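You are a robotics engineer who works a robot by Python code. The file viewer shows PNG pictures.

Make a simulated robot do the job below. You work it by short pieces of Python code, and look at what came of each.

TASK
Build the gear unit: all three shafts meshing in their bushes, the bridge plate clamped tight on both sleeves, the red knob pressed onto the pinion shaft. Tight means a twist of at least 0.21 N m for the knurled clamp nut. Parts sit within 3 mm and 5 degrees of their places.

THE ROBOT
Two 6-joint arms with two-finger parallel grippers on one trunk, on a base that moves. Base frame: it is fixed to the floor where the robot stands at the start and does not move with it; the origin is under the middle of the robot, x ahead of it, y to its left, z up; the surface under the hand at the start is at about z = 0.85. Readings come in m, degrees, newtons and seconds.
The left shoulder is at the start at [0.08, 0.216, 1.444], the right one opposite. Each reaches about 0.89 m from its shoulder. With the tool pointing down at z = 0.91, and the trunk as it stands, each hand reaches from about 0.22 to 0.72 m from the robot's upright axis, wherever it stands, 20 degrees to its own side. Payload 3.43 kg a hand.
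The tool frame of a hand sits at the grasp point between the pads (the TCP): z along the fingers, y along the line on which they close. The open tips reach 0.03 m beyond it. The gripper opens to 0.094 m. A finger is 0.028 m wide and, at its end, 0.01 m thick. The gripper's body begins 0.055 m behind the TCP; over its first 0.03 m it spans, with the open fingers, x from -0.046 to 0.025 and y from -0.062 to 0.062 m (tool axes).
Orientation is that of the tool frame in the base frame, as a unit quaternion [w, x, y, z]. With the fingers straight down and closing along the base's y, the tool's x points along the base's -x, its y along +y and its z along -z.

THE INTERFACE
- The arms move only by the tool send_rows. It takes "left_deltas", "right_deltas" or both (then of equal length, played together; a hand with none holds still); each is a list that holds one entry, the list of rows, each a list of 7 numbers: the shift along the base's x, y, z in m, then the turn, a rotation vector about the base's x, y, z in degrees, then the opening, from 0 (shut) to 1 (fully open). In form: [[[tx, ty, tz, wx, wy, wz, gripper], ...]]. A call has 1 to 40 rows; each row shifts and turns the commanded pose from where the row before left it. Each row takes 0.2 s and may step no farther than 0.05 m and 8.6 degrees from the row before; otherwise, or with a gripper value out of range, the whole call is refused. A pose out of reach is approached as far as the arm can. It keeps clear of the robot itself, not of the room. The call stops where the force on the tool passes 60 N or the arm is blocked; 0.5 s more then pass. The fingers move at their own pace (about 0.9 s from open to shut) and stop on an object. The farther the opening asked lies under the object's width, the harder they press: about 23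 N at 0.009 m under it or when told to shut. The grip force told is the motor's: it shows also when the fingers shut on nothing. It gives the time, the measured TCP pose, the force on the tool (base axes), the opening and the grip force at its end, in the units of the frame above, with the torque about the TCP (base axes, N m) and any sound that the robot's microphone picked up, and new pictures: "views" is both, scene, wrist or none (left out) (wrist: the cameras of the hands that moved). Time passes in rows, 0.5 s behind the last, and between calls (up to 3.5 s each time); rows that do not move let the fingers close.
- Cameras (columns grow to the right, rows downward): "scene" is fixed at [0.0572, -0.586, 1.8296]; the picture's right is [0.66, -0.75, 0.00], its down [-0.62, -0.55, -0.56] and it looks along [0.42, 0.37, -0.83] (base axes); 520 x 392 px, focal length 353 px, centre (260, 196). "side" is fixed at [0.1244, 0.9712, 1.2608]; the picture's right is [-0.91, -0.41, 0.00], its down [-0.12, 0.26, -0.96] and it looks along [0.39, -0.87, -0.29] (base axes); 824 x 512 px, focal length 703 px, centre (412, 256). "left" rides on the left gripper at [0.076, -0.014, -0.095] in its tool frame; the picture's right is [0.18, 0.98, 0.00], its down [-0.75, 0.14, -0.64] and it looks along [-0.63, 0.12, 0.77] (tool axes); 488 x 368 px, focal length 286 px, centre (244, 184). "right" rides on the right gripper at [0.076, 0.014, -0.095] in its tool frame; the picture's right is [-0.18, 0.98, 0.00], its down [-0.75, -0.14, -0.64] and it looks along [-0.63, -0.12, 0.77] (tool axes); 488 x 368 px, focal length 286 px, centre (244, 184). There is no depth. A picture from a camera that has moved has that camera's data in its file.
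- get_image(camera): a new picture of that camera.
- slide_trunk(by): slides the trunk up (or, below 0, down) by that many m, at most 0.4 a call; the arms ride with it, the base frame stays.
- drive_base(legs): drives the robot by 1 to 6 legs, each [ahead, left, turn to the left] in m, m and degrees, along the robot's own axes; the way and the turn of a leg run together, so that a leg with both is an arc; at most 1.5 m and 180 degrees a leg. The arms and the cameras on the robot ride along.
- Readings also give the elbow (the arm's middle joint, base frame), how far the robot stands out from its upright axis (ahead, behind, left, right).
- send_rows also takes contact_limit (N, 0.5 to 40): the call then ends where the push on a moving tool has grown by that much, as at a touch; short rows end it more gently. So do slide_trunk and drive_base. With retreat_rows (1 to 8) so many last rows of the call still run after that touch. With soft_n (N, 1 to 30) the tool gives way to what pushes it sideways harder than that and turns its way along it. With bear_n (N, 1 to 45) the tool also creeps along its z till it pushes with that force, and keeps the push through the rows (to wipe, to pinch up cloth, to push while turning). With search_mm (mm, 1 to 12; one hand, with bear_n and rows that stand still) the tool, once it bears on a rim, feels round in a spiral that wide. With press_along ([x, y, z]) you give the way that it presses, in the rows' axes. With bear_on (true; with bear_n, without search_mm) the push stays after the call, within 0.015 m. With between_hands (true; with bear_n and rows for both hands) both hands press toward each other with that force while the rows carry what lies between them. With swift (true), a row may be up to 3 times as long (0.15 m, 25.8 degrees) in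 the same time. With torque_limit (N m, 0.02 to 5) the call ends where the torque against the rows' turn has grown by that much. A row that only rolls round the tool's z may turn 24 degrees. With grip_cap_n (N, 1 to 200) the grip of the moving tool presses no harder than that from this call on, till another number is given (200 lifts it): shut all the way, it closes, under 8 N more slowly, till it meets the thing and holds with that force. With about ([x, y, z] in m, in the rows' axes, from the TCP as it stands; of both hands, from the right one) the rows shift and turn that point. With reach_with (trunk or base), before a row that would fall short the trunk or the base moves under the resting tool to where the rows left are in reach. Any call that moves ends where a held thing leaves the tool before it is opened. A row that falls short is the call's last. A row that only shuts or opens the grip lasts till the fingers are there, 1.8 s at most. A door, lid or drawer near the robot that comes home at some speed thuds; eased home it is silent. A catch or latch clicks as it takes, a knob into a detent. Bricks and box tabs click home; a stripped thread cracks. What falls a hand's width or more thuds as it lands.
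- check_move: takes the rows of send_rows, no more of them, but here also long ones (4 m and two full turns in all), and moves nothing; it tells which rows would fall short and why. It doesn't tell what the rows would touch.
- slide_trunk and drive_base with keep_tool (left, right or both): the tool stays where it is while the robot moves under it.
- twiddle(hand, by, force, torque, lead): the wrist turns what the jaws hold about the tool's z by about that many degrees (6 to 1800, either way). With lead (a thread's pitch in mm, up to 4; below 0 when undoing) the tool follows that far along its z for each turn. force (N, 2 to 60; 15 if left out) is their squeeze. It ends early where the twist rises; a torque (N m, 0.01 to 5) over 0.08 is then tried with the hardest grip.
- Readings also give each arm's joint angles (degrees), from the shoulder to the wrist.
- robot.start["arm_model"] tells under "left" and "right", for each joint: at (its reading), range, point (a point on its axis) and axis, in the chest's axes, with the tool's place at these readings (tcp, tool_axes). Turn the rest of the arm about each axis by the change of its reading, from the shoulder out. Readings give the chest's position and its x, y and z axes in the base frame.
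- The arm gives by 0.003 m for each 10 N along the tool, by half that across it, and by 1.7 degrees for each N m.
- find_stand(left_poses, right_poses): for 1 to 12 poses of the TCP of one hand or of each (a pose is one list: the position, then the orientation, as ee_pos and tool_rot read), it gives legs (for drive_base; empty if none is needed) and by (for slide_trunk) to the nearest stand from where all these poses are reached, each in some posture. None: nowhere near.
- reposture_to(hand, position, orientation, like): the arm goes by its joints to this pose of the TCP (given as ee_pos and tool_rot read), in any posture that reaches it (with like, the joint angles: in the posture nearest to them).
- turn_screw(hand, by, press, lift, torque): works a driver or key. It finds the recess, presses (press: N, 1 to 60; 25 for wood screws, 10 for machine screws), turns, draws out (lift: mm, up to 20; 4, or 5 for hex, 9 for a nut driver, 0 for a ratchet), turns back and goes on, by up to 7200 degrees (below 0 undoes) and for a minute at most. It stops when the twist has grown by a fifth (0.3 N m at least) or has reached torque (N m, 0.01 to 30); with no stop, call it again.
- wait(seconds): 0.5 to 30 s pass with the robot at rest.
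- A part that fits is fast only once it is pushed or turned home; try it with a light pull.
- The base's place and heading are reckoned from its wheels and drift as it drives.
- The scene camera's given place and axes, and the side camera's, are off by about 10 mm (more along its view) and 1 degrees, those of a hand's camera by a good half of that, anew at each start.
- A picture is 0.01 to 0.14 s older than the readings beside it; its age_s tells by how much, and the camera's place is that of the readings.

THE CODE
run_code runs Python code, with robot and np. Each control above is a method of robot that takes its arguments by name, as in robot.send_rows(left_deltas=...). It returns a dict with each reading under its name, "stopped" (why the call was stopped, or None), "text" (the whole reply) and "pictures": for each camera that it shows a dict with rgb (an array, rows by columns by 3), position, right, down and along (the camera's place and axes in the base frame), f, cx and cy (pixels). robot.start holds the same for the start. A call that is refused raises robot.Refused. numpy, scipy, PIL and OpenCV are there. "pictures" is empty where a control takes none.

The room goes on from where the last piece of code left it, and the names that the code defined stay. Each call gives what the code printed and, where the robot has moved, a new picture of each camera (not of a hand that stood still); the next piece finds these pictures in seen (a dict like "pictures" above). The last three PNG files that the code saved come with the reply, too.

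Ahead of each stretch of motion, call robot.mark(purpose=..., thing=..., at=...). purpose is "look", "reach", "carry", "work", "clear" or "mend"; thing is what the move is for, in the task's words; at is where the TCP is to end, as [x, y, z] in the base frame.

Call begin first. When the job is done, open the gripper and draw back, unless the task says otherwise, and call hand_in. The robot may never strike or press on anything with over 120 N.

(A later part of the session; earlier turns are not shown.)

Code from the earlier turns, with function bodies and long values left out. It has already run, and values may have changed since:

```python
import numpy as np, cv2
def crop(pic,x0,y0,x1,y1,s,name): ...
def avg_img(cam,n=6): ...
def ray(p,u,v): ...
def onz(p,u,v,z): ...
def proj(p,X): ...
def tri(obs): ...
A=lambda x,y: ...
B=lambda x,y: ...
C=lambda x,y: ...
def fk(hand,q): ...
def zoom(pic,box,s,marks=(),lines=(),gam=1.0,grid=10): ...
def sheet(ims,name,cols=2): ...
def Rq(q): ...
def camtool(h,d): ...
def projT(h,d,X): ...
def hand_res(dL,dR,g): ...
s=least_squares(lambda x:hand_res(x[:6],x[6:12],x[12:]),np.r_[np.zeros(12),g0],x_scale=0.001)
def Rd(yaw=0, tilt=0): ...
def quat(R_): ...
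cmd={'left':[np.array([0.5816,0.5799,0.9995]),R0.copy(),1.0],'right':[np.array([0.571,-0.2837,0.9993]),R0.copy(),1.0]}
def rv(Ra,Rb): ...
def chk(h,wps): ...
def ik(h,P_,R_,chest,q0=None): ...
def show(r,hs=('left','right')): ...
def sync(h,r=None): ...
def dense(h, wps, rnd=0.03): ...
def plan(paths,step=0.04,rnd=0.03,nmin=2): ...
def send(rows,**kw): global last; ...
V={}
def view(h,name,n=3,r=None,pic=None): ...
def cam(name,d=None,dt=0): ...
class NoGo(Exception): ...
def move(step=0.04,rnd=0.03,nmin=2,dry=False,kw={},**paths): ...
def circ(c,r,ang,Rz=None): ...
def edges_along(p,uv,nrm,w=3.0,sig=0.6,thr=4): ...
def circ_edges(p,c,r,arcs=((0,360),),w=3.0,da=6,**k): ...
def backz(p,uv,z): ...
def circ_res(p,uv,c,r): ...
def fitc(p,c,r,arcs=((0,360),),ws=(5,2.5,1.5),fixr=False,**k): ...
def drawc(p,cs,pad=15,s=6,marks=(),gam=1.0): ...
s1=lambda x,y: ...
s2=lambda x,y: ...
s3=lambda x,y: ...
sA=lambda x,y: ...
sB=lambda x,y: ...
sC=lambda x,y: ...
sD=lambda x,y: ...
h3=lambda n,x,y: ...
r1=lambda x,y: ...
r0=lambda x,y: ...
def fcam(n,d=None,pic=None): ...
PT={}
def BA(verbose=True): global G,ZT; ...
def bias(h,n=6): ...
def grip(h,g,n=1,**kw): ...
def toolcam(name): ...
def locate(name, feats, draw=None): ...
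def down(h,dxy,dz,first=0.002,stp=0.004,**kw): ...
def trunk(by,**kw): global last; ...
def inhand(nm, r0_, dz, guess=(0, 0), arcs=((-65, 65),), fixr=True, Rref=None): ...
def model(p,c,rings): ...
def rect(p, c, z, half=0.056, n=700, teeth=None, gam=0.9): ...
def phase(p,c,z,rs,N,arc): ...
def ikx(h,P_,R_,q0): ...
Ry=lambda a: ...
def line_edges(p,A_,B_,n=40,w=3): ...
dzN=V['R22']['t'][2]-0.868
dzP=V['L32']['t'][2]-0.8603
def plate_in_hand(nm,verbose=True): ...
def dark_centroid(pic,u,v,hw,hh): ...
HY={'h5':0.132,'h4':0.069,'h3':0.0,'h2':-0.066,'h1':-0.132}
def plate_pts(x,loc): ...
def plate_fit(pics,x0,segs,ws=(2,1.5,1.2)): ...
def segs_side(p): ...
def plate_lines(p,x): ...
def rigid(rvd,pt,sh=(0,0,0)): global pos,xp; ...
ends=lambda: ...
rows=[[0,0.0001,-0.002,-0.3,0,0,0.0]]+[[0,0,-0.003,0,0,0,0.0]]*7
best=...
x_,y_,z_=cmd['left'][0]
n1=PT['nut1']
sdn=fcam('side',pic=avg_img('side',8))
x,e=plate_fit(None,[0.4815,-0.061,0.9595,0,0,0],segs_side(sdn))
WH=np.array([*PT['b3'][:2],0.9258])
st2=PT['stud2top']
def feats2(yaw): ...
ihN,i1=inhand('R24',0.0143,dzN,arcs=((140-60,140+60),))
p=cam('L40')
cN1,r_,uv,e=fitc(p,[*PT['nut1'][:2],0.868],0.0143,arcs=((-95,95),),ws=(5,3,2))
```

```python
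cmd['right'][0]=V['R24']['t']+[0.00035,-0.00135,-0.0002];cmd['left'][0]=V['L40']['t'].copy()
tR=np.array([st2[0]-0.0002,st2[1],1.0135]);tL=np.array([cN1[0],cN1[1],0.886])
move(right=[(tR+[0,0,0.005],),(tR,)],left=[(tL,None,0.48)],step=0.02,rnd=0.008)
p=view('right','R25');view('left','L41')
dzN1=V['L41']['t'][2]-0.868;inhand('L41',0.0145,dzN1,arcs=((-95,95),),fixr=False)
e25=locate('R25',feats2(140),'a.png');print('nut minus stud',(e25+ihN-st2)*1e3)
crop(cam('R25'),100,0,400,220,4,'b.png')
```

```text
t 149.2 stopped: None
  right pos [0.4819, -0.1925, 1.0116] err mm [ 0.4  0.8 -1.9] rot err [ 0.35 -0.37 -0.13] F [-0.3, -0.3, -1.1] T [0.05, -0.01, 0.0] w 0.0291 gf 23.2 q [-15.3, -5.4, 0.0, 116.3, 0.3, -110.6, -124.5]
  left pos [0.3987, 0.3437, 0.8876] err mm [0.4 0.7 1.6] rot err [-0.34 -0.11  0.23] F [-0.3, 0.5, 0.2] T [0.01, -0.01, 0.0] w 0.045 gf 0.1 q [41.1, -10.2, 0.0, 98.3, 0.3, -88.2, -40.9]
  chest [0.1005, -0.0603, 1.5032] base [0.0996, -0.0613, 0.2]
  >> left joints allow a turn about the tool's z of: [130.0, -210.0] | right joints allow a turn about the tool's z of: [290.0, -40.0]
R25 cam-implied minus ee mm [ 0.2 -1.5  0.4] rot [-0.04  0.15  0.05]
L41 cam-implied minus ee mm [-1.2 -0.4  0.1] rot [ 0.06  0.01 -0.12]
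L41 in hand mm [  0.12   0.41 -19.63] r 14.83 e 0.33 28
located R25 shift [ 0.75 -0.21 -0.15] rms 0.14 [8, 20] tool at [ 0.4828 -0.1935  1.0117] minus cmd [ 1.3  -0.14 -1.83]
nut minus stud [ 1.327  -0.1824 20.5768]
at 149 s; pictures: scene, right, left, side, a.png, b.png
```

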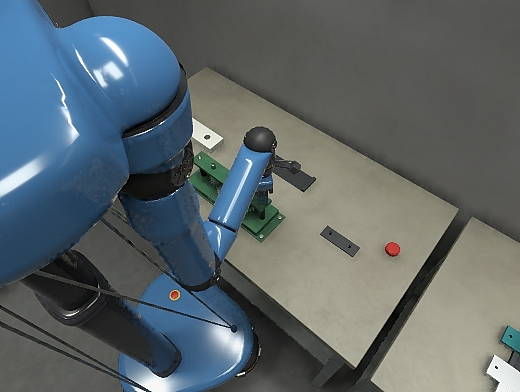

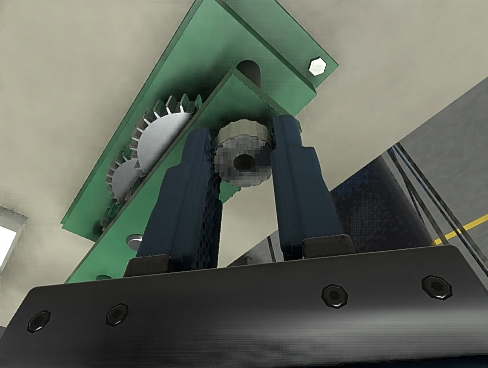

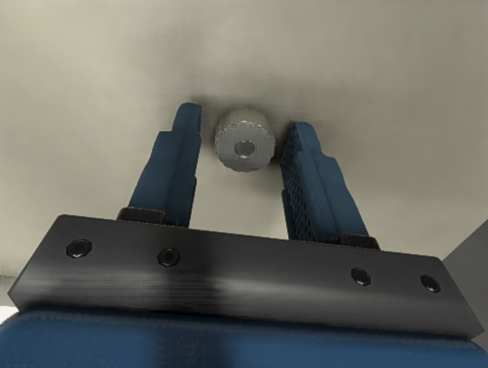

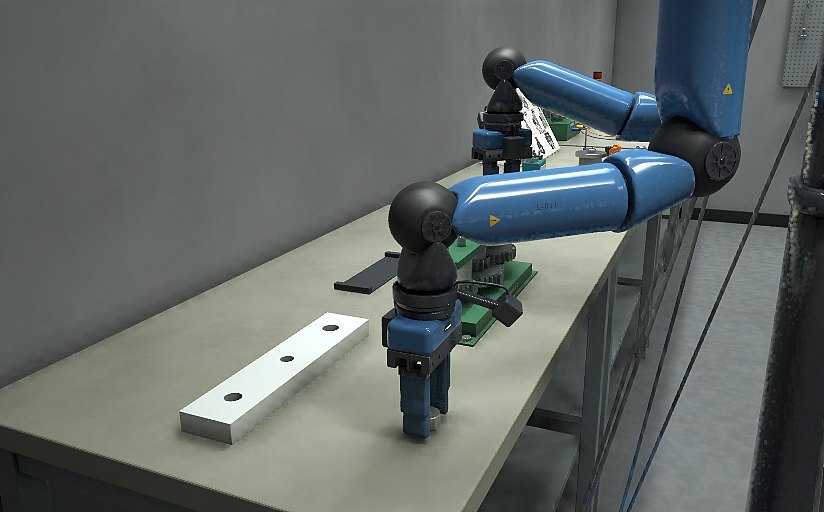

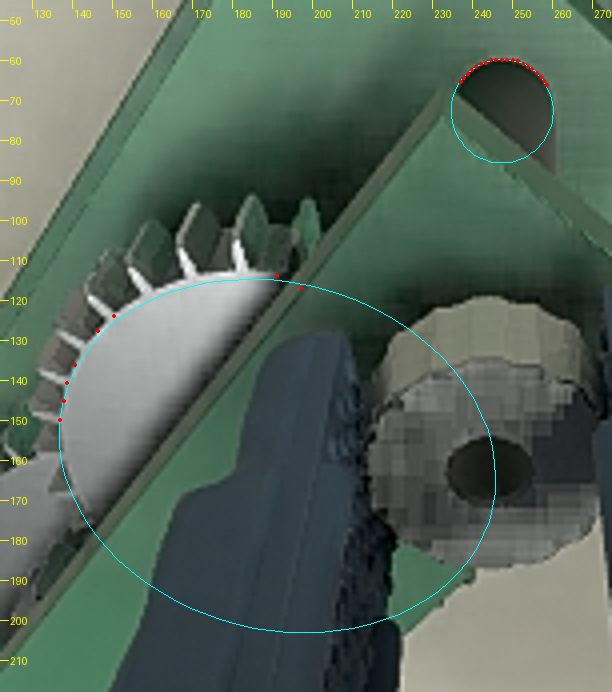

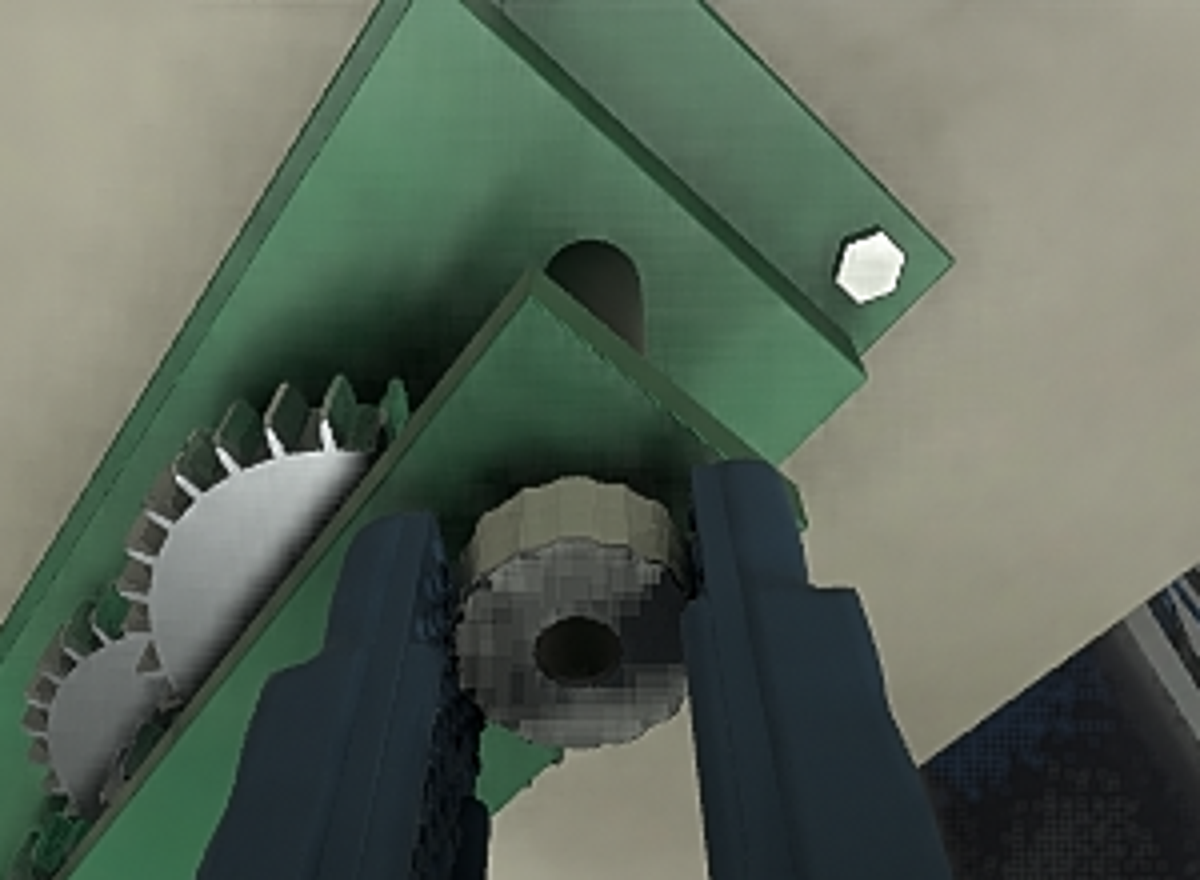

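```python
print('plate corner',(np.array([0.4816+0.025,-0.0611-0.150,0.96])-onz(cam('R25'),100+532/4,294/4,0.96))*1e3)
cmd['right'][0]=e25.copy()
r=down('right',(-0.0012,0.0001),0.019,first=0.0002,stp=0.002,contact_limit=4)
p=view('right','R26')
e26=locate('R26',feats2(140));ih,_=inhand('R26',0.0143,dzN,arcs=((140-60,140+60),));print('nut minus stud',(e26+ih-st2)*1e3,'nut bottom',e26[2]-dzN-0.018)
crop(cam('R26'),100,0,400,220,4,'b.png')
```

```text
plate corner [1.5715 0.1089 0.    ]
t 151.4 stopped: stopped in row 8 (right hand): the force on the tool changed by as much as was asked; the commanded pose now lies on the row's line, as far along as the tool got
  right pos [0.4805, -0.1918, 1.0024] err mm [-1.1  1.6  9.7] rot err [ 0.35 -0.37 -0.13] F [0.4, 0.1, 0.4] T [-0.01, 0.04, -0.02] w 0.0291 gf 22.5 q [-15.4, -6.0, 0.0, 115.1, 0.3, -108.8, -124.4]
  chest [0.1003, -0.0603, 1.5032] base [0.0996, -0.0613, 0.2]
  >> right joints allow a turn about the tool's z of: [290.0, -40.0] | stopped in row 8 (right hand): the force on the tool changed by as much as was asked; the commanded pose now lies on the row's line, as far along as the tool got
R26 cam-implied minus ee mm [-0.3 -2.2  1.2] rot [-0.06  0.19  0.01]
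located R26 shift [ 0.51 -0.99 -0.12] rms 0.32 [10, 20] tool at [ 0.4809 -0.1939  1.0029] minus cmd [ 0.37 -2.11  0.5 ]
R26 in hand mm [  0.27  -0.1  -15.71] r 14.3 e 0.24 15
nut minus stud [-0.5312 -0.6696 11.806 ] nut bottom 0.9691928287840127
at 151 s; pictures: scene, right, side, b.png
```

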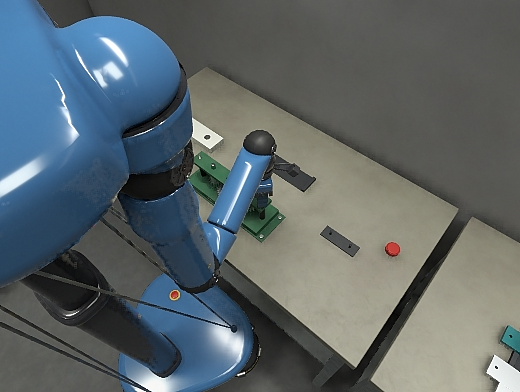

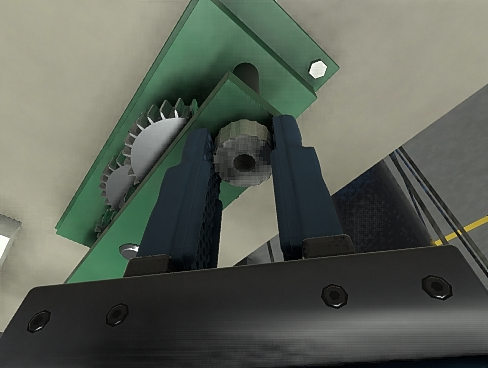

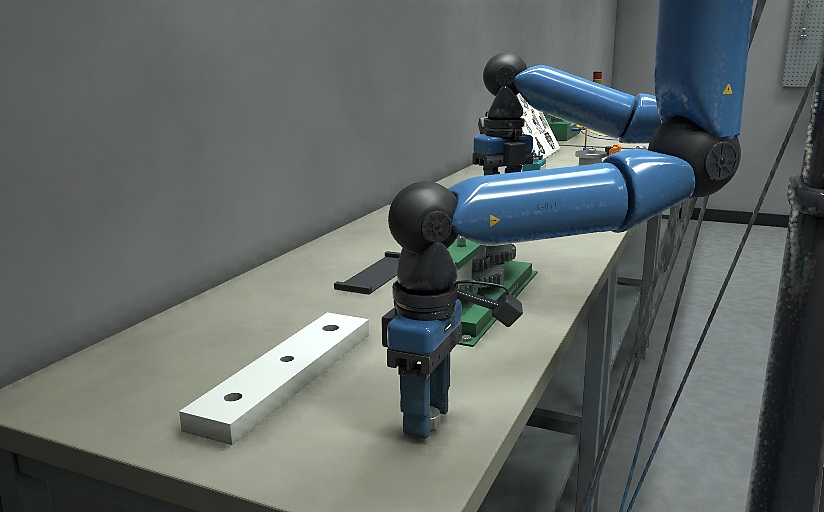

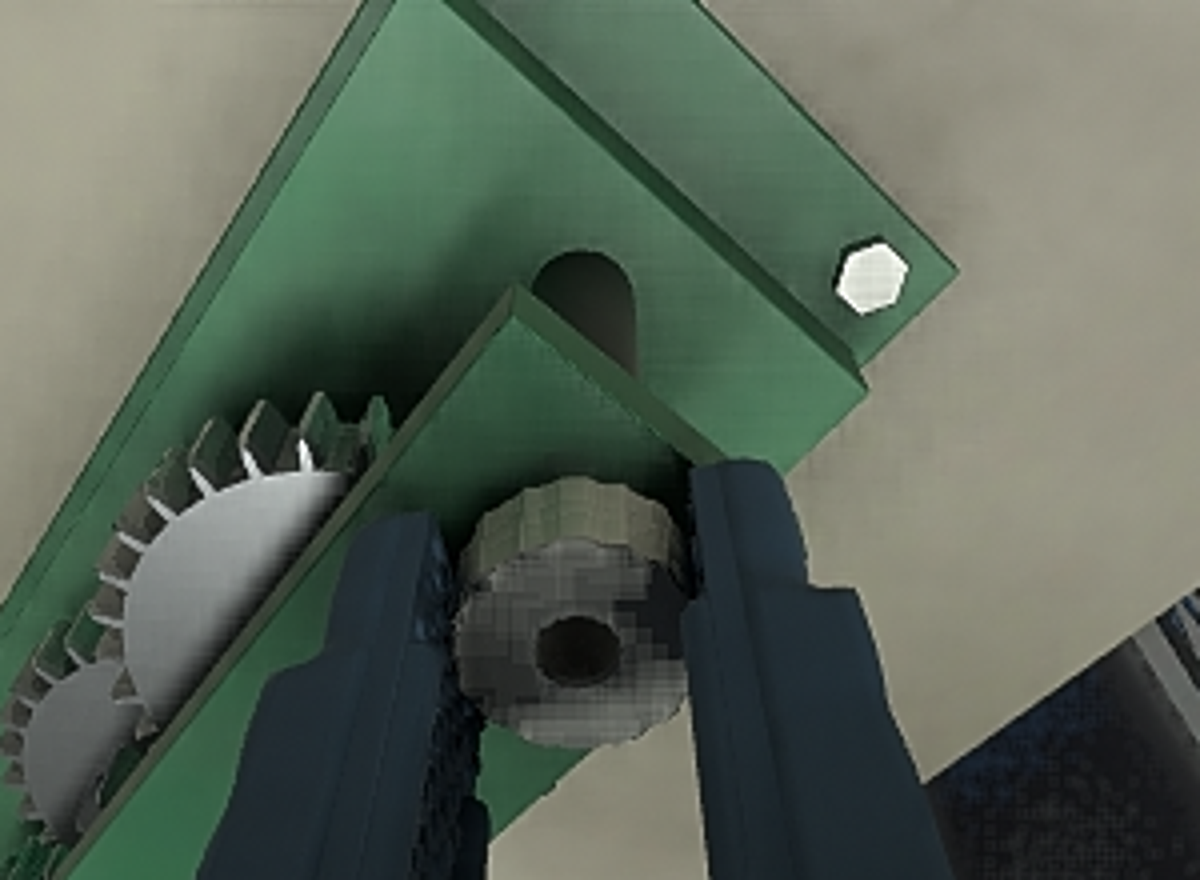

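```python
robot.mark(purpose='work',thing='knurled clamp nut (right stud)',at=[float(st2[0]),float(st2[1]),0.994])
r=send({'right':[[0,0,0,0,0,-20,0.0]]*14},bear_n=4,torque_limit=0.15)
print(r['text'])
p=view('right','R27');crop(p,0,0,488,280,3,'a.png')
```

```text
t 154.9 stopped: None
  right pos [0.4817, -0.1928, 1.0023] err mm [ 1.2 -1.  -0.1] rot err [-0.19  0.18 -0.12] F [-0.1, -0.6, 4.0] T [0.05, 0.12, 0.03] w 0.0291 gf 23.0 q [-15.4, -5.8, 0.0, 114.6, 0.0, -109.1, 155.6]
  chest [0.0998, -0.0605, 1.5032] base [0.0995, -0.0612, 0.2]
  >> right joints allow a turn about the tool's z of: [10.0, -320.0]
time_s: 154.9
left_ee_pos: [0.3983, 0.3438, 0.8877]
left_tool_rot: [0.001, -0.002, 1.0, -0.003]
left_wrist_force: [0.1, 0.0, 0.2]
left_wrist_torque: [0.0, 0.02, -0.03]
left_width: 0.045
left_finger_force: 0.0
left_joint angles: [41.1, -10.2, 0.0, 98.3, 0.3, -88.2, -40.9]
left_elbow: [0.1593, 0.1349, 1.139]
right_ee_pos: [0.4817, -0.1928, 1.0023]
right_tool_rot: [0.001, 0.94, 0.341, -0.002]
right_wrist_force: [-0.1, -0.6, 4.0]
right_wrist_torque: [0.05, 0.12, 0.03]
right_width: 0.0291
right_finger_force: 23.0
right_joint angles: [-15.4, -5.8, 0.0, 114.6, 0.0, -109.1, 155.6]
right_elbow: [0.181, -0.2754, 1.1382]
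right joints allow a turn about the tool's z of: [10.0, -320.0]
trunk travel left (down, up): [-0.835, 0.005]
robot x, y, heading: [0.0995, -0.0612, 0.2]
stands out: [0.476, 0.397, 0.459, 0.361]
chest position: [0.0998, -0.0605, 1.5032]
chest axes: [[1.0, -0.0006, 0.0002], [0.0006, 1.0, -0.0001], [-0.0002, 0.0001, 1.0]]
R27 cam-implied minus ee mm [-0.8 -1.  -0.4] rot [ 0.16 -0.01 -0.02]
at 155 s; pictures: scene, right, side, a.png
```

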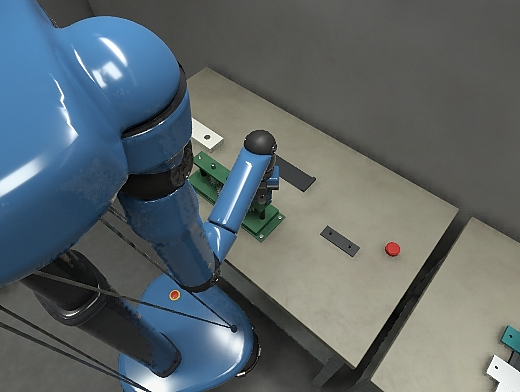

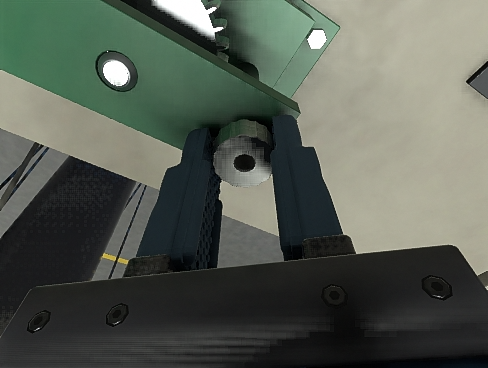

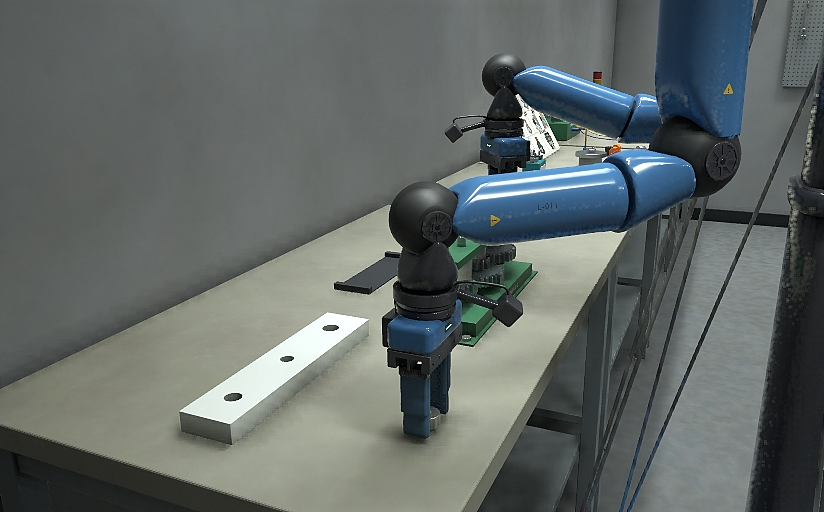

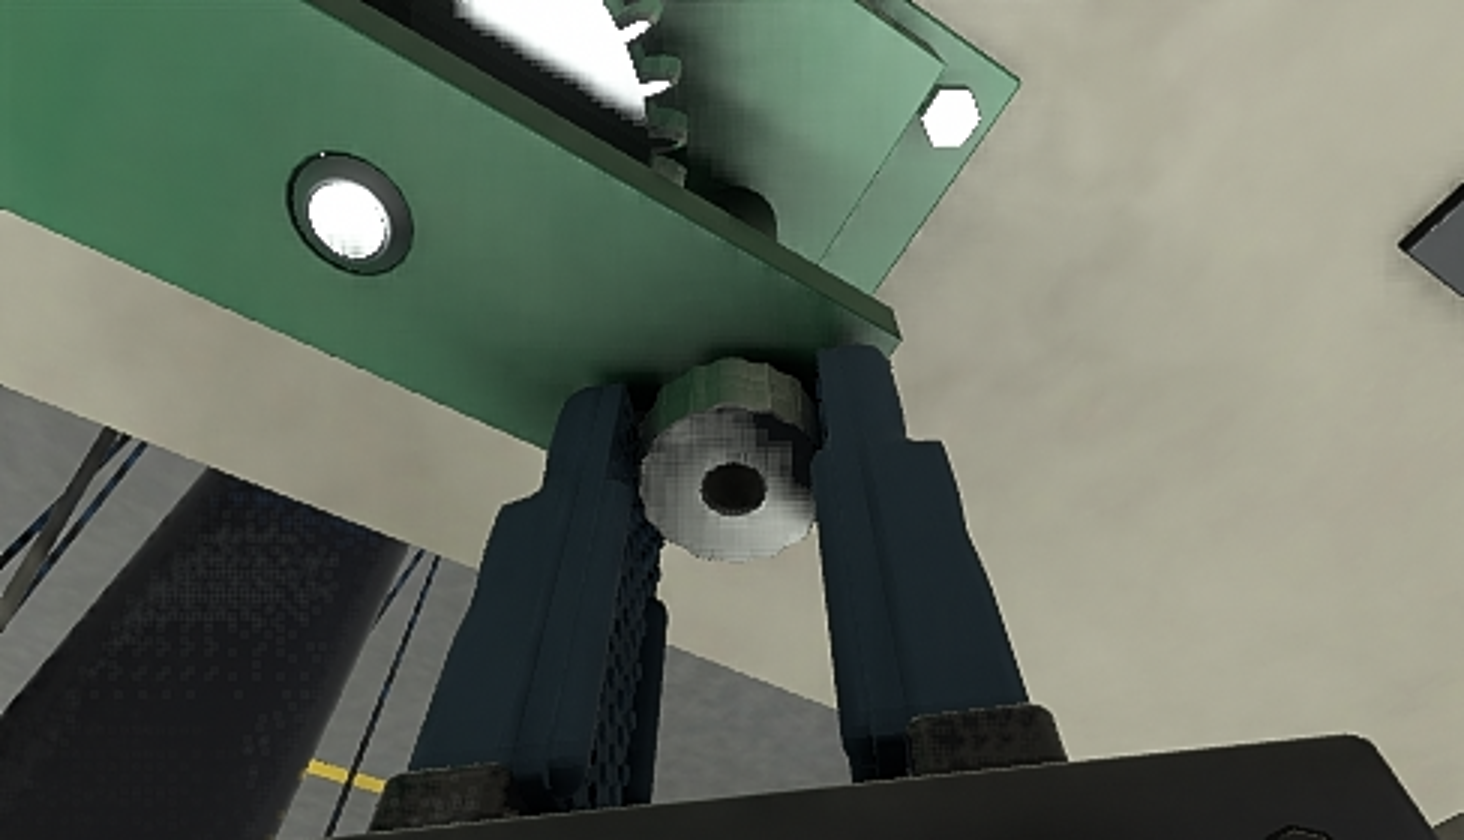

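```python
p=view('right','R28')
from PIL import Image
Image.fromarray(p['rgb']).resize((976,736),Image.LANCZOS).save('a.png')
s=avg_img('scene',3);Image.fromarray(s['rgb']).resize((1040,784),Image.LANCZOS).save('b.png')
s=avg_img('side',3);Image.fromarray(s['rgb']).save('c.png')
```

```text
R28 cam-implied minus ee mm [-0.8 -1.  -0.4] rot [ 0.16 -0.01 -0.02]
Traceback (most recent call last):
  File "code74", line 3, in <module>
    Image.fromarray(p['rgb']).resize((976,736),Image.LANCZOS).save('a.png')
    ~~~~~~~~~~~~~~~^^^^^^^^^^
TypeError: Cannot handle this data type: (1, 1, 3), <f8
at 155 s; pictures: none, as the robot has not moved
```

```python
u8=lambda a:Image.fromarray(np.clip(a,0,255).astype(np.uint8))
u8(p['rgb']).resize((976,736),Image.LANCZOS).save('a.png')
s=avg_img('scene',3);u8(s['rgb']).resize((1040,784),Image.LANCZOS).save('b.png')
s=avg_img('side',3);u8(s['rgb']).save('c.png')
```

```text
at 155 s; pictures: a.png, b.png, c.png
```

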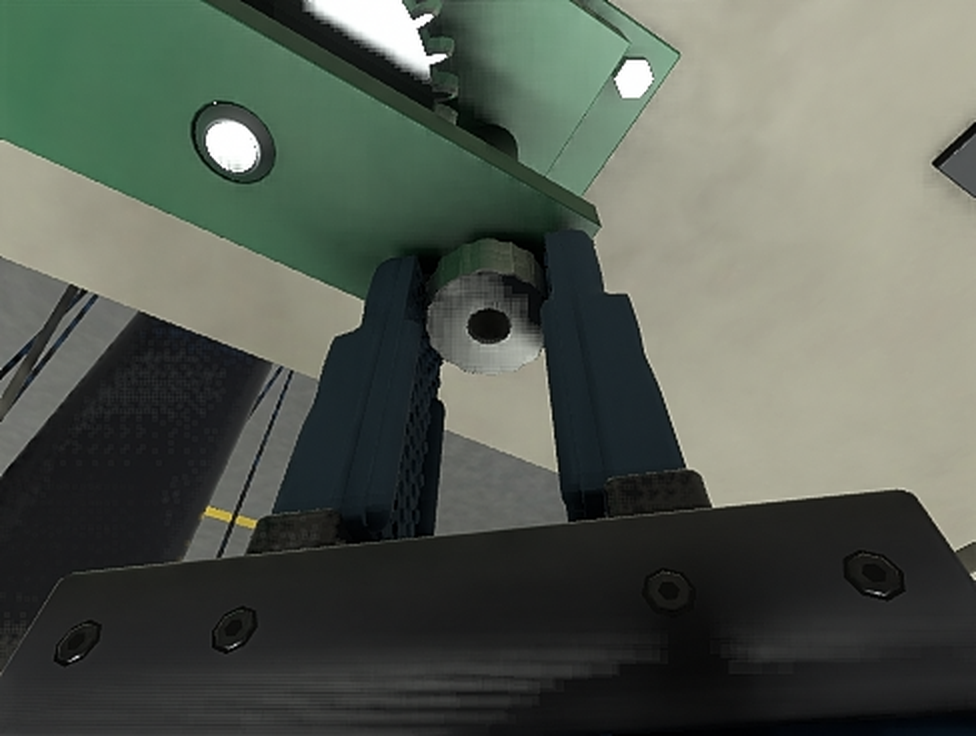

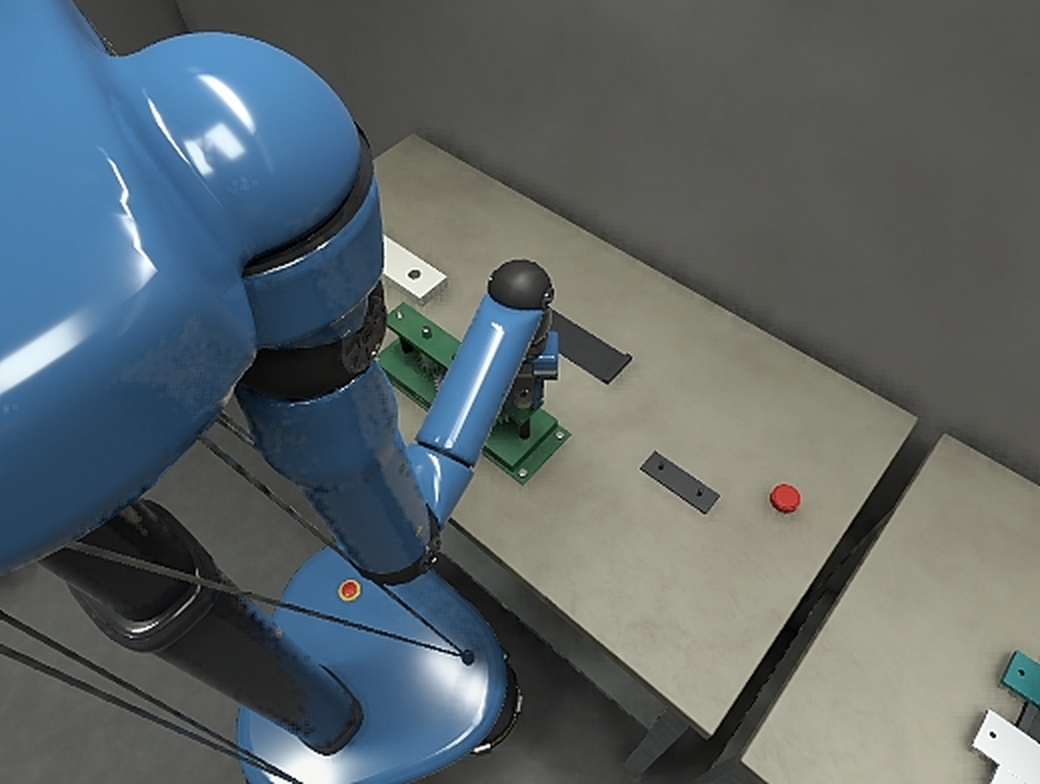

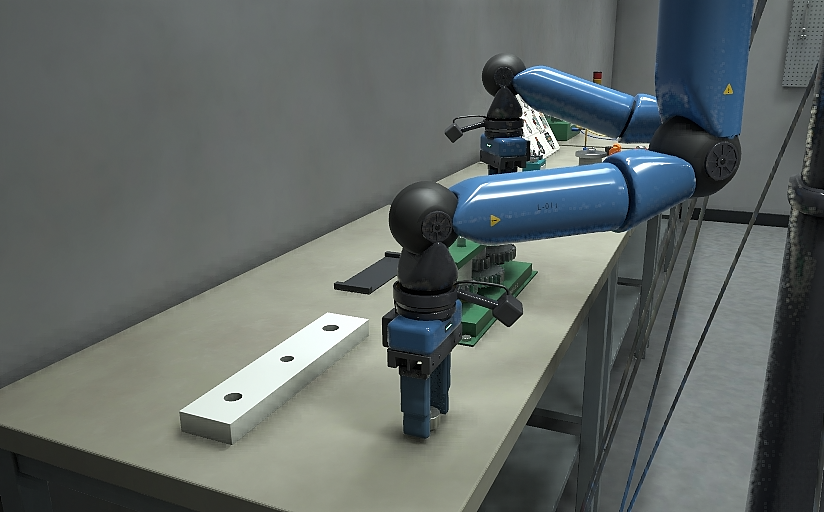

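```python
o0,_=inhand('R28',0.015,0.0157)
z0=V['R28']['t'][2]+o0[2]
robot.mark(purpose='work',thing='knurled clamp nut',at=[0.4817,-0.1933,0.994])
r=robot.twiddle(hand='right',by=720,lead=1.25,torque=0.3);last=r
print(r['text'])
```

```text
R28 in hand mm [ -0.34   0.15 -15.7 ] r 15.0 e 0.17 10
time_s: 210.8
left_ee_pos: [0.3987, 0.3437, 0.8877]
left_tool_rot: [0.001, -0.002, 1.0, -0.003]
left_wrist_force: [-0.4, -0.2, -0.3]
left_mean force: [-0.03, -0.2, 0.09]
left_wrist_torque: [-0.02, 0.0, 0.0]
left_width: 0.045
left_finger_force: 0.0
left_joint angles: [41.1, -10.2, 0.0, 98.3, 0.3, -88.2, -40.9]
left_elbow: [0.1593, 0.1349, 1.139]
right_ee_pos: [0.4813, -0.1912, 0.9988]
right_tool_rot: [-0.005, -0.331, 0.944, 0.0]
right_wrist_force: [0.4, -0.7, -0.2]
right_mean force: [-0.06, -0.09, 0.19]
right_wrist_torque: [-0.01, 0.0, 0.01]
right_width: 0.0452
right_finger_force: 0.1
right_joint angles: [-15.4, -5.6, 0.0, 114.0, 0.1, -108.8, -23.3]
right_elbow: [0.1832, -0.275, 1.1394]
trunk travel left (down, up): [-0.835, 0.005]
robot x, y, heading: [0.0996, -0.0613, 0.2]
stands out: [0.432, 0.397, 0.459, 0.361]
chest position: [0.1009, -0.0599, 1.5033]
chest axes: [[1.0, -0.0007, -0.0002], [0.0007, 1.0, 0.0], [0.0002, 0.0, 1.0]]
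fingers rolled: 720.0
strokes: 6
at 211 s; pictures: scene, right, side
```

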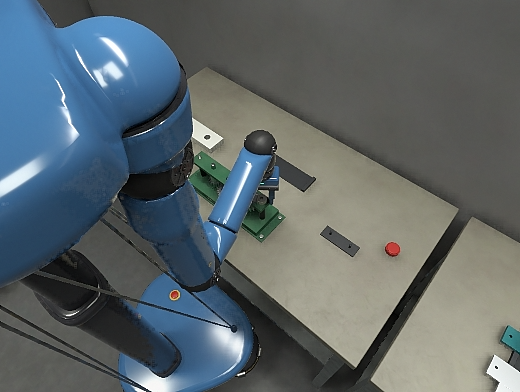

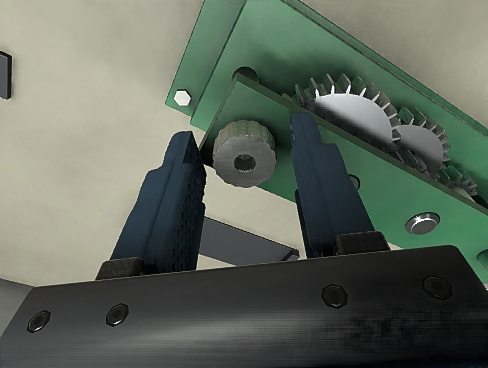

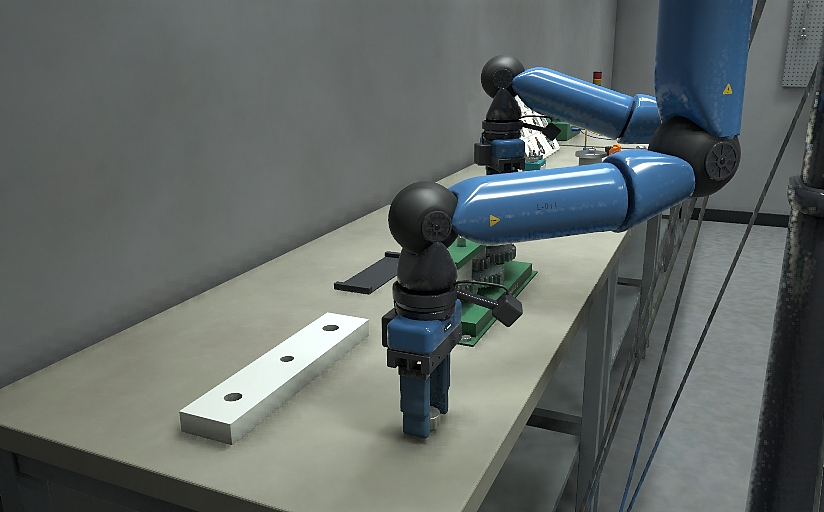

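```python
p=view('right','R29')
u8(p['rgb']).crop((170,60,340,220)).resize((1020,960),Image.LANCZOS).save('a.png')
print(V['R29']['t'],V['R28']['t'])
```

```text
R29 cam-implied minus ee mm [ 1.1 -1.3 -0.5] rot [ 0.09 -0.19  0.19]
[ 0.4818 -0.1919  0.9986] [ 0.4813 -0.1933  1.0021]
at 211 s; pictures: a.png
```

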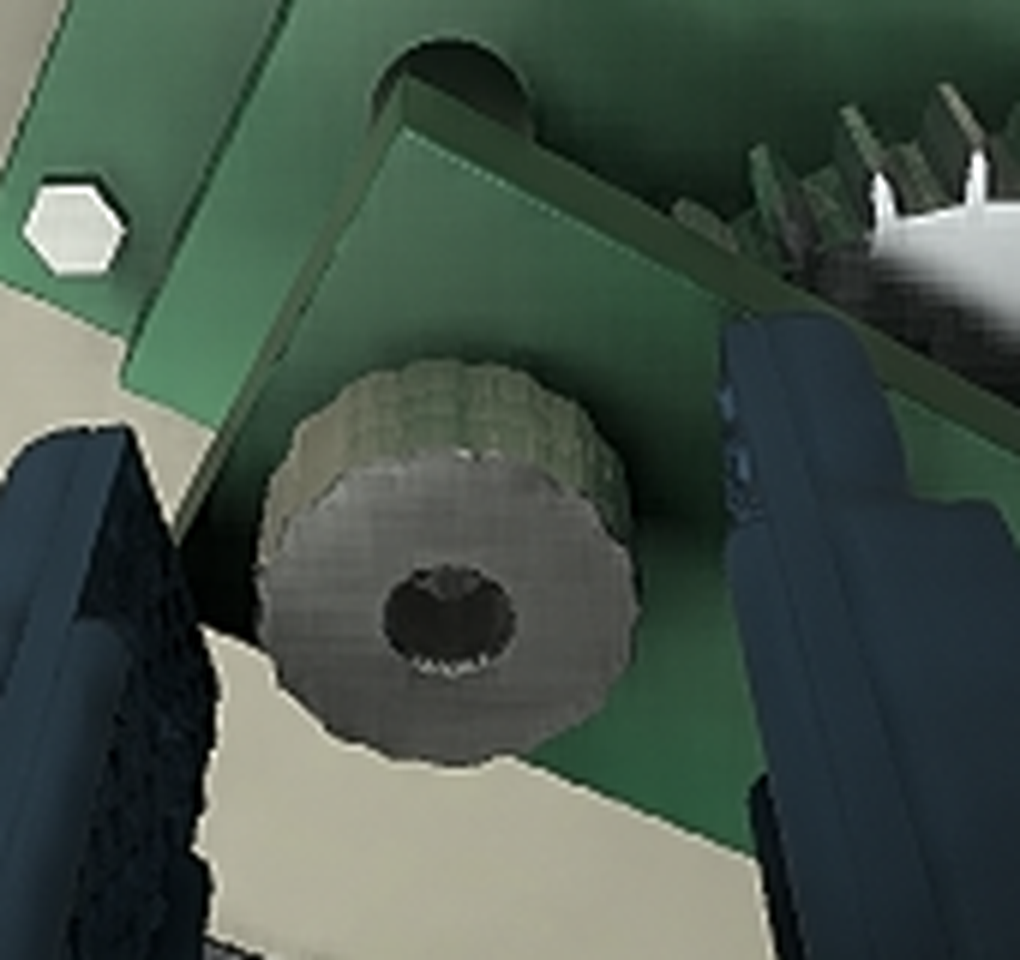

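```python
def nutfit(nm,zg,arcs=((0,360),),xy=None):
    p=cam(nm);t=V[nm]['t']
    c=np.array([*(xy if xy is not None else t[:2]),zg])
    h,rh,uvh,eh=fitc(p,c,0.0052,ws=(5,3,1.5))
    o,ro,uvo,eo=fitc(p,h,0.0147,arcs=arcs,ws=(3,2,1.5))
    print(nm,'hole',np.round(h,4),round(rh*1e3,2),round(eh,2),'rim',np.round(o,4),round(ro*1e3,2),round(eo,2),len(uvo),'camz',round(p['position'][2],4),'rel',np.round((h-t)*1e3,2))
    return drawc(p,[(h,rh),(o,ro)],pad=20,s=6,marks=np.vstack([uvh,uvo]),gam=.8)
a=nutfit('R28',1.0021-0.0157);b=nutfit('R29',0.9986-0.0157)
sheet([a,b],'a.png',2)
```

```text
R28 hole [ 0.4815 -0.193   0.9864] 4.98 0.16 rim [ 0.4816 -0.1929  0.9864] 14.38 0.33 41 camz 1.0927 rel [  0.16   0.29 -15.71]
R29 hole [ 0.4813 -0.1922  0.9829] 4.86 0.44 rim [ 0.4814 -0.1922  0.9829] 14.51 0.5 53 camz 1.0899 rel [ -0.58  -0.36 -15.66]
at 211 s; pictures: a.png
```

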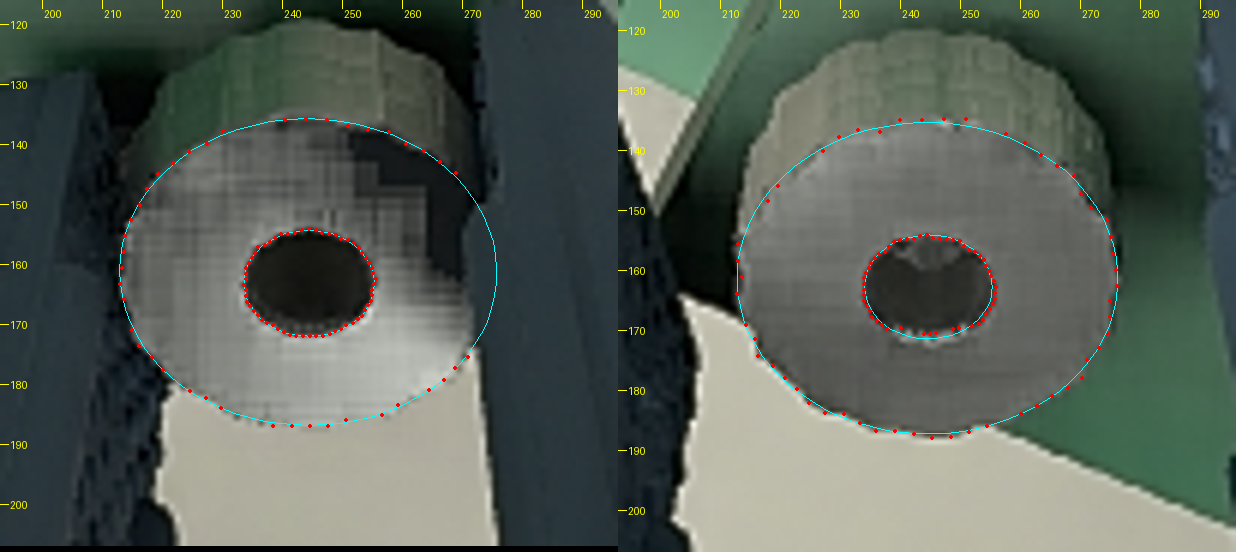

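```python
robot.mark(purpose='work',thing='knurled clamp nut',at=[0.4817,-0.1933,0.994])
r=robot.twiddle(hand='right',by=1800,lead=1.5,torque=0.3);last=r
print(r['text'])
```

```text
time_s: 247.6
left_ee_pos: [0.3987, 0.3437, 0.8877]
left_tool_rot: [0.001, -0.002, 1.0, -0.003]
left_wrist_force: [-0.6, 0.0, 0.1]
left_mean force: [-0.1, 0.05, 0.03]
left_wrist_torque: [0.01, 0.01, 0.0]
left_width: 0.045
left_finger_force: 0.1
left_joint angles: [41.1, -10.2, 0.0, 98.3, 0.3, -88.2, -40.9]
left_elbow: [0.1593, 0.1349, 1.139]
right_ee_pos: [0.4815, -0.1922, 0.9978]
right_tool_rot: [-0.002, 0.57, 0.821, -0.001]
right_wrist_force: [-0.1, -0.7, -0.2]
right_mean force: [0.08, 0.11, 0.06]
right_wrist_torque: [-0.01, 0.02, 0.03]
right_width: 0.0451
right_finger_force: 0.0
right_joint angles: [-15.5, -5.8, 0.0, 114.0, 0.1, -108.5, 84.9]
right_elbow: [0.1783, -0.2768, 1.1381]
trunk travel left (down, up): [-0.835, 0.005]
robot x, y, heading: [0.0996, -0.0613, 0.2]
stands out: [0.436, 0.397, 0.459, 0.361]
chest position: [0.1009, -0.0599, 1.5033]
chest axes: [[1.0, -0.0007, -0.0001], [0.0007, 1.0, 0.0], [0.0001, 0.0, 1.0]]
fingers rolled: 456.0
strokes: 5
stopped: it turns too hard, or the strokes slip, at about 0.26 N m
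at 248 s; pictures: scene, right, side
```

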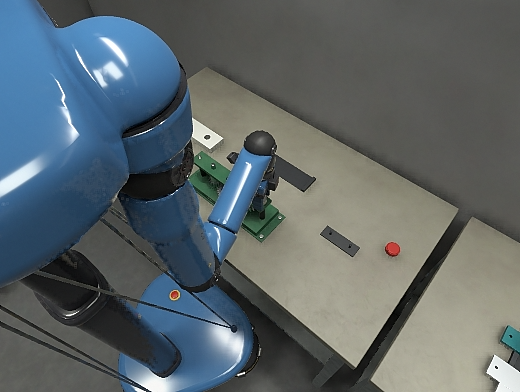

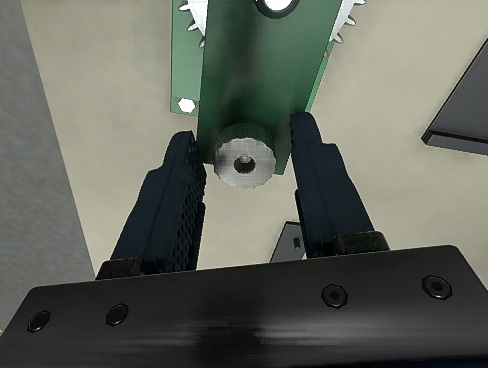

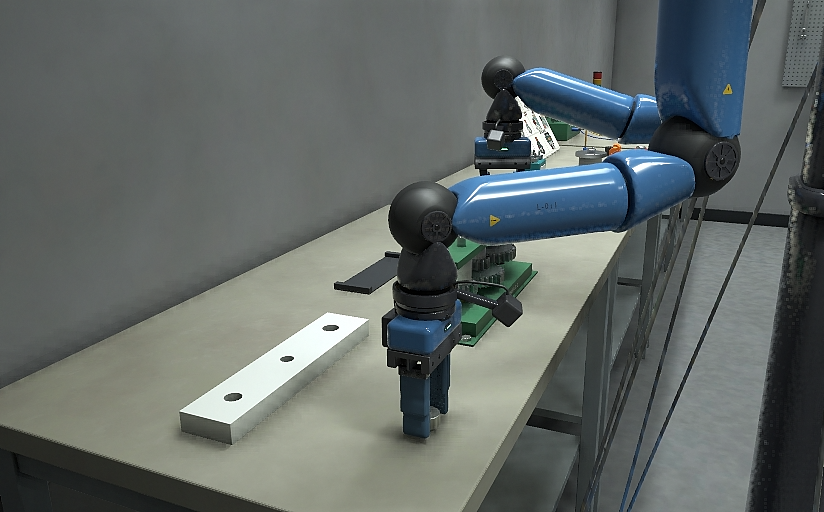

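```python
p=view('right','R30',n=6)
b=nutfit('R30',0.9978-0.0157)
b.save('b.png')
u8(255*(p['rgb']/255)**0.7).crop((165,0,365,200)).resize((1000,1000),Image.LANCZOS).save('a.png')
print(V['R30']['t'])
print([k for k in V])
```

```text
R30 cam-implied minus ee mm [-0.6  0.6  0.5] rot [0.04 0.04 0.11]
R30 hole [ 0.4811 -0.1928  0.9821] 5.0 0.19 rim [ 0.4812 -0.1927  0.9821] 14.42 0.44 55 camz 1.0891 rel [ -0.09  -0.85 -15.96]
[ 0.4812 -0.1919  0.9981]
['L0', 'R0', 'L1', 'R1', 'L2', 'L3', 'L4', 'L5', 'L6', 'L7', 'L8', 'R2', 'L9', 'R3', 'L10', 'R4', 'L11', 'R5', 'L12', 'R6', 'L13', 'L14', 'L15', 'R7', 'R8', 'L16', 'R9', 'L17', 'L18', 'R10', 'L19', 'L20', 'L21', 'L22', 'L23', 'L24', 'L25', 'L26', 'L27', 'L28', 'L29', 'L30', 'R11', 'R12', 'R13', 'R14', 'R15', 'R16', 'R17', 'R18', 'R19', 'R20', 'L31', 'R21', 'L32', 'R22', 'L33', 'L34', 'R23', 'L35', 'L36', 'L37', 'L38', 'L39', 'L40', 'R24', 'R25', 'L41', 'R26', 'R27', 'R28', 'R29', 'R30']
at 248 s; pictures: b.png, a.png
```

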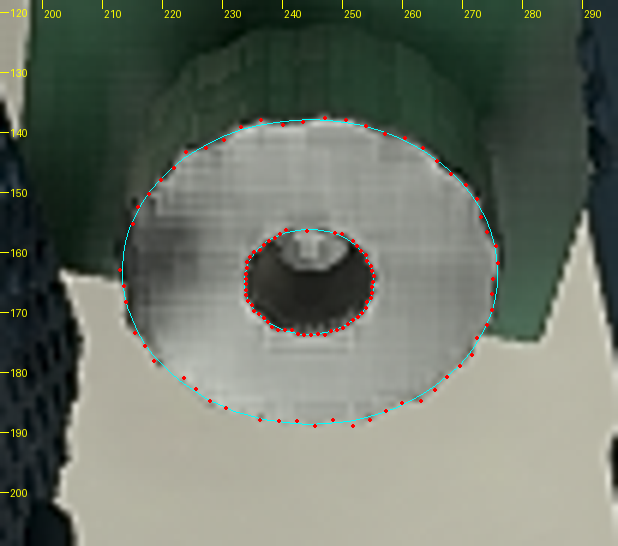

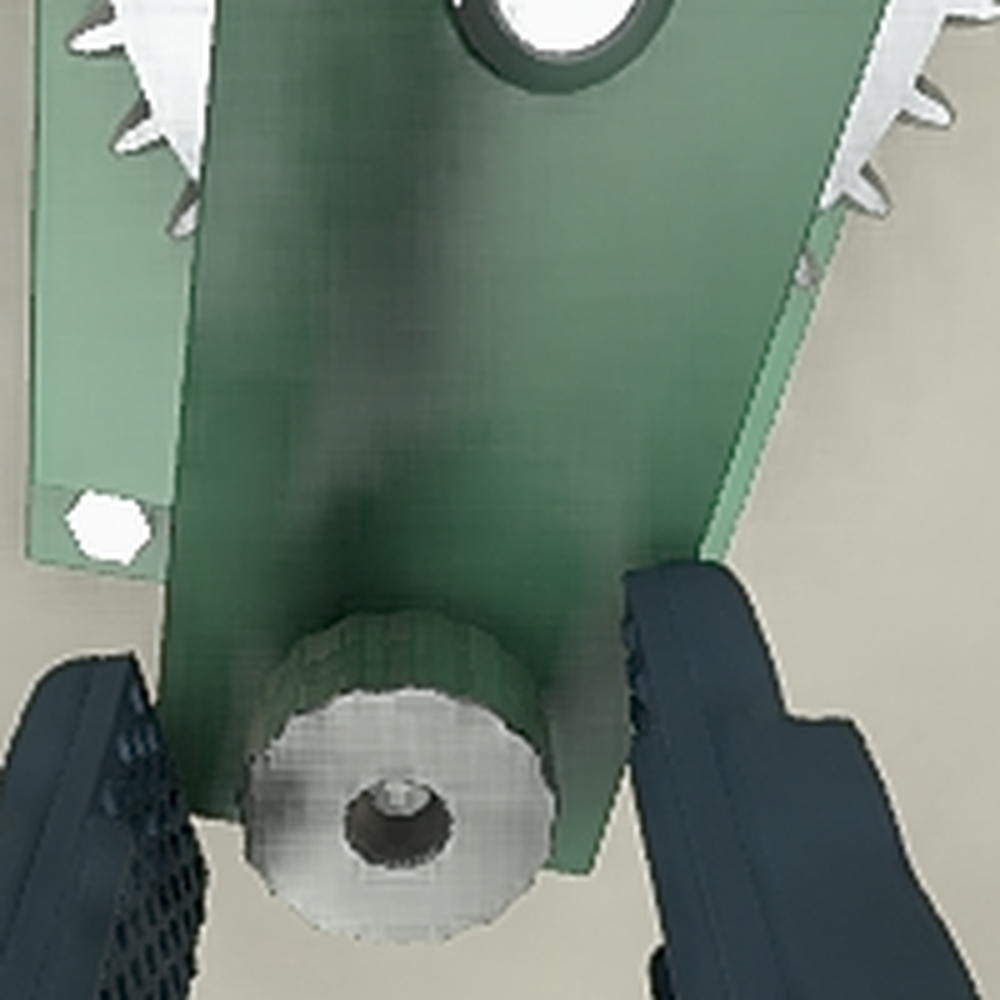

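```python
ps=fcam('side',pic=avg_img('side',10))
print(proj(ps,np.array([[0.398,0.3437,0.85],[0.398,0.3437,0.868]])))
a=zoom(ps,(400,395,460,445),12)
pl=view('left','L42',n=6)
b=zoom(pl,(190,100,300,210),6)
sheet([a,b],'a.png',2)
print({k:np.round(v,4).tolist() for k,v in PT.items()})
```

```text
[[426.497  427.6383]
 [426.4385 413.3334]]
L42 cam-implied minus ee mm [-1.1 -0.4 -0. ] rot [ 0.06  0.01 -0.12]
{'bushL': [0.4915, 0.2581, 0.8751], 'bushS2': [0.791, -0.2701, 0.873], 'bushS1': [0.8536, 0.0416, 0.8743], 'trayA': [0.657, -0.2268, 0.8598], 'trayB': [0.726, -0.2264, 0.8604], 'T_trayC': [0.6569, -0.2267, 0.8498], 'bfFR': [0.5419, -0.2401, 0.8477], 'bfFL': [0.541, 0.1188, 0.8518], 'bfNL': [0.4219, 0.1186, 0.8518], 'bfNR': [0.4218, -0.2412, 0.8511], 'rackNR': [0.577, 0.1389, 0.8746], 'T_rackNR': [0.5767, 0.1396, 0.8499], 'rackNL': [0.5764, 0.4581, 0.8747], 'T_rackNL': [0.5768, 0.4581, 0.8496], 'rackFL': [0.6459, 0.4586, 0.8747], 'h1': [0.7355, 0.4364, 0.8612], 'h2': [0.7366, 0.3704, 0.8609], 'h3': [0.7377, 0.3045, 0.8617], 'h4': [0.7386, 0.2354, 0.8609], 'plNL': [0.7105, 0.4535, 0.8604], 'T_plNL': [0.711, 0.4536, 0.8498], 'plFL': [0.7597, 0.4544, 0.8606], 'sl1': [0.5813, -0.3865, 0.929], 'sl2': [0.582, -0.4576, 0.9283], 'stNL': [0.5623, -0.3627, 0.8516], 'stFL': [0.6018, -0.3628, 0.8524], 'stNR': [0.5622, -0.4814, 0.853], 'b1': [0.4816, 0.0078, 0.8748], 'b2': [0.4815, -0.0611, 0.8744], 'stud1top': [0.4817, 0.0711, 0.9749], 'stud1bot': [0.4813, 0.0715, 0.8749], 'nut1': [0.3978, 0.3439, 0.8698], 'nut2': [0.4113, -0.5382, 0.8673], 'knob': [0.6535, -0.5581, 0.8717], 'wheel': [0.6108, 0.409, 0.957], 'pinion': [0.6121, 0.2983, 0.9716], 'comp': [0.6115, 0.1896, 0.9566], 'b3': [0.4814, -0.1271, 0.8747], 'baseFL': [0.5365, 0.0939, 0.8743], 'baseFR': [0.536, -0.2159, 0.8746], 'stud2top':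 [0.4817, -0.1933, 0.9754], 'h5': [0.7399, 0.1727, 0.8611], 'rackFR': [0.6469, 0.1392, 0.8746], 'plNR': [0.7166, 0.1547, 0.8589], 'plFR': [0.7663, 0.1559, 0.8593]}
at 248 s; pictures: a.png
```

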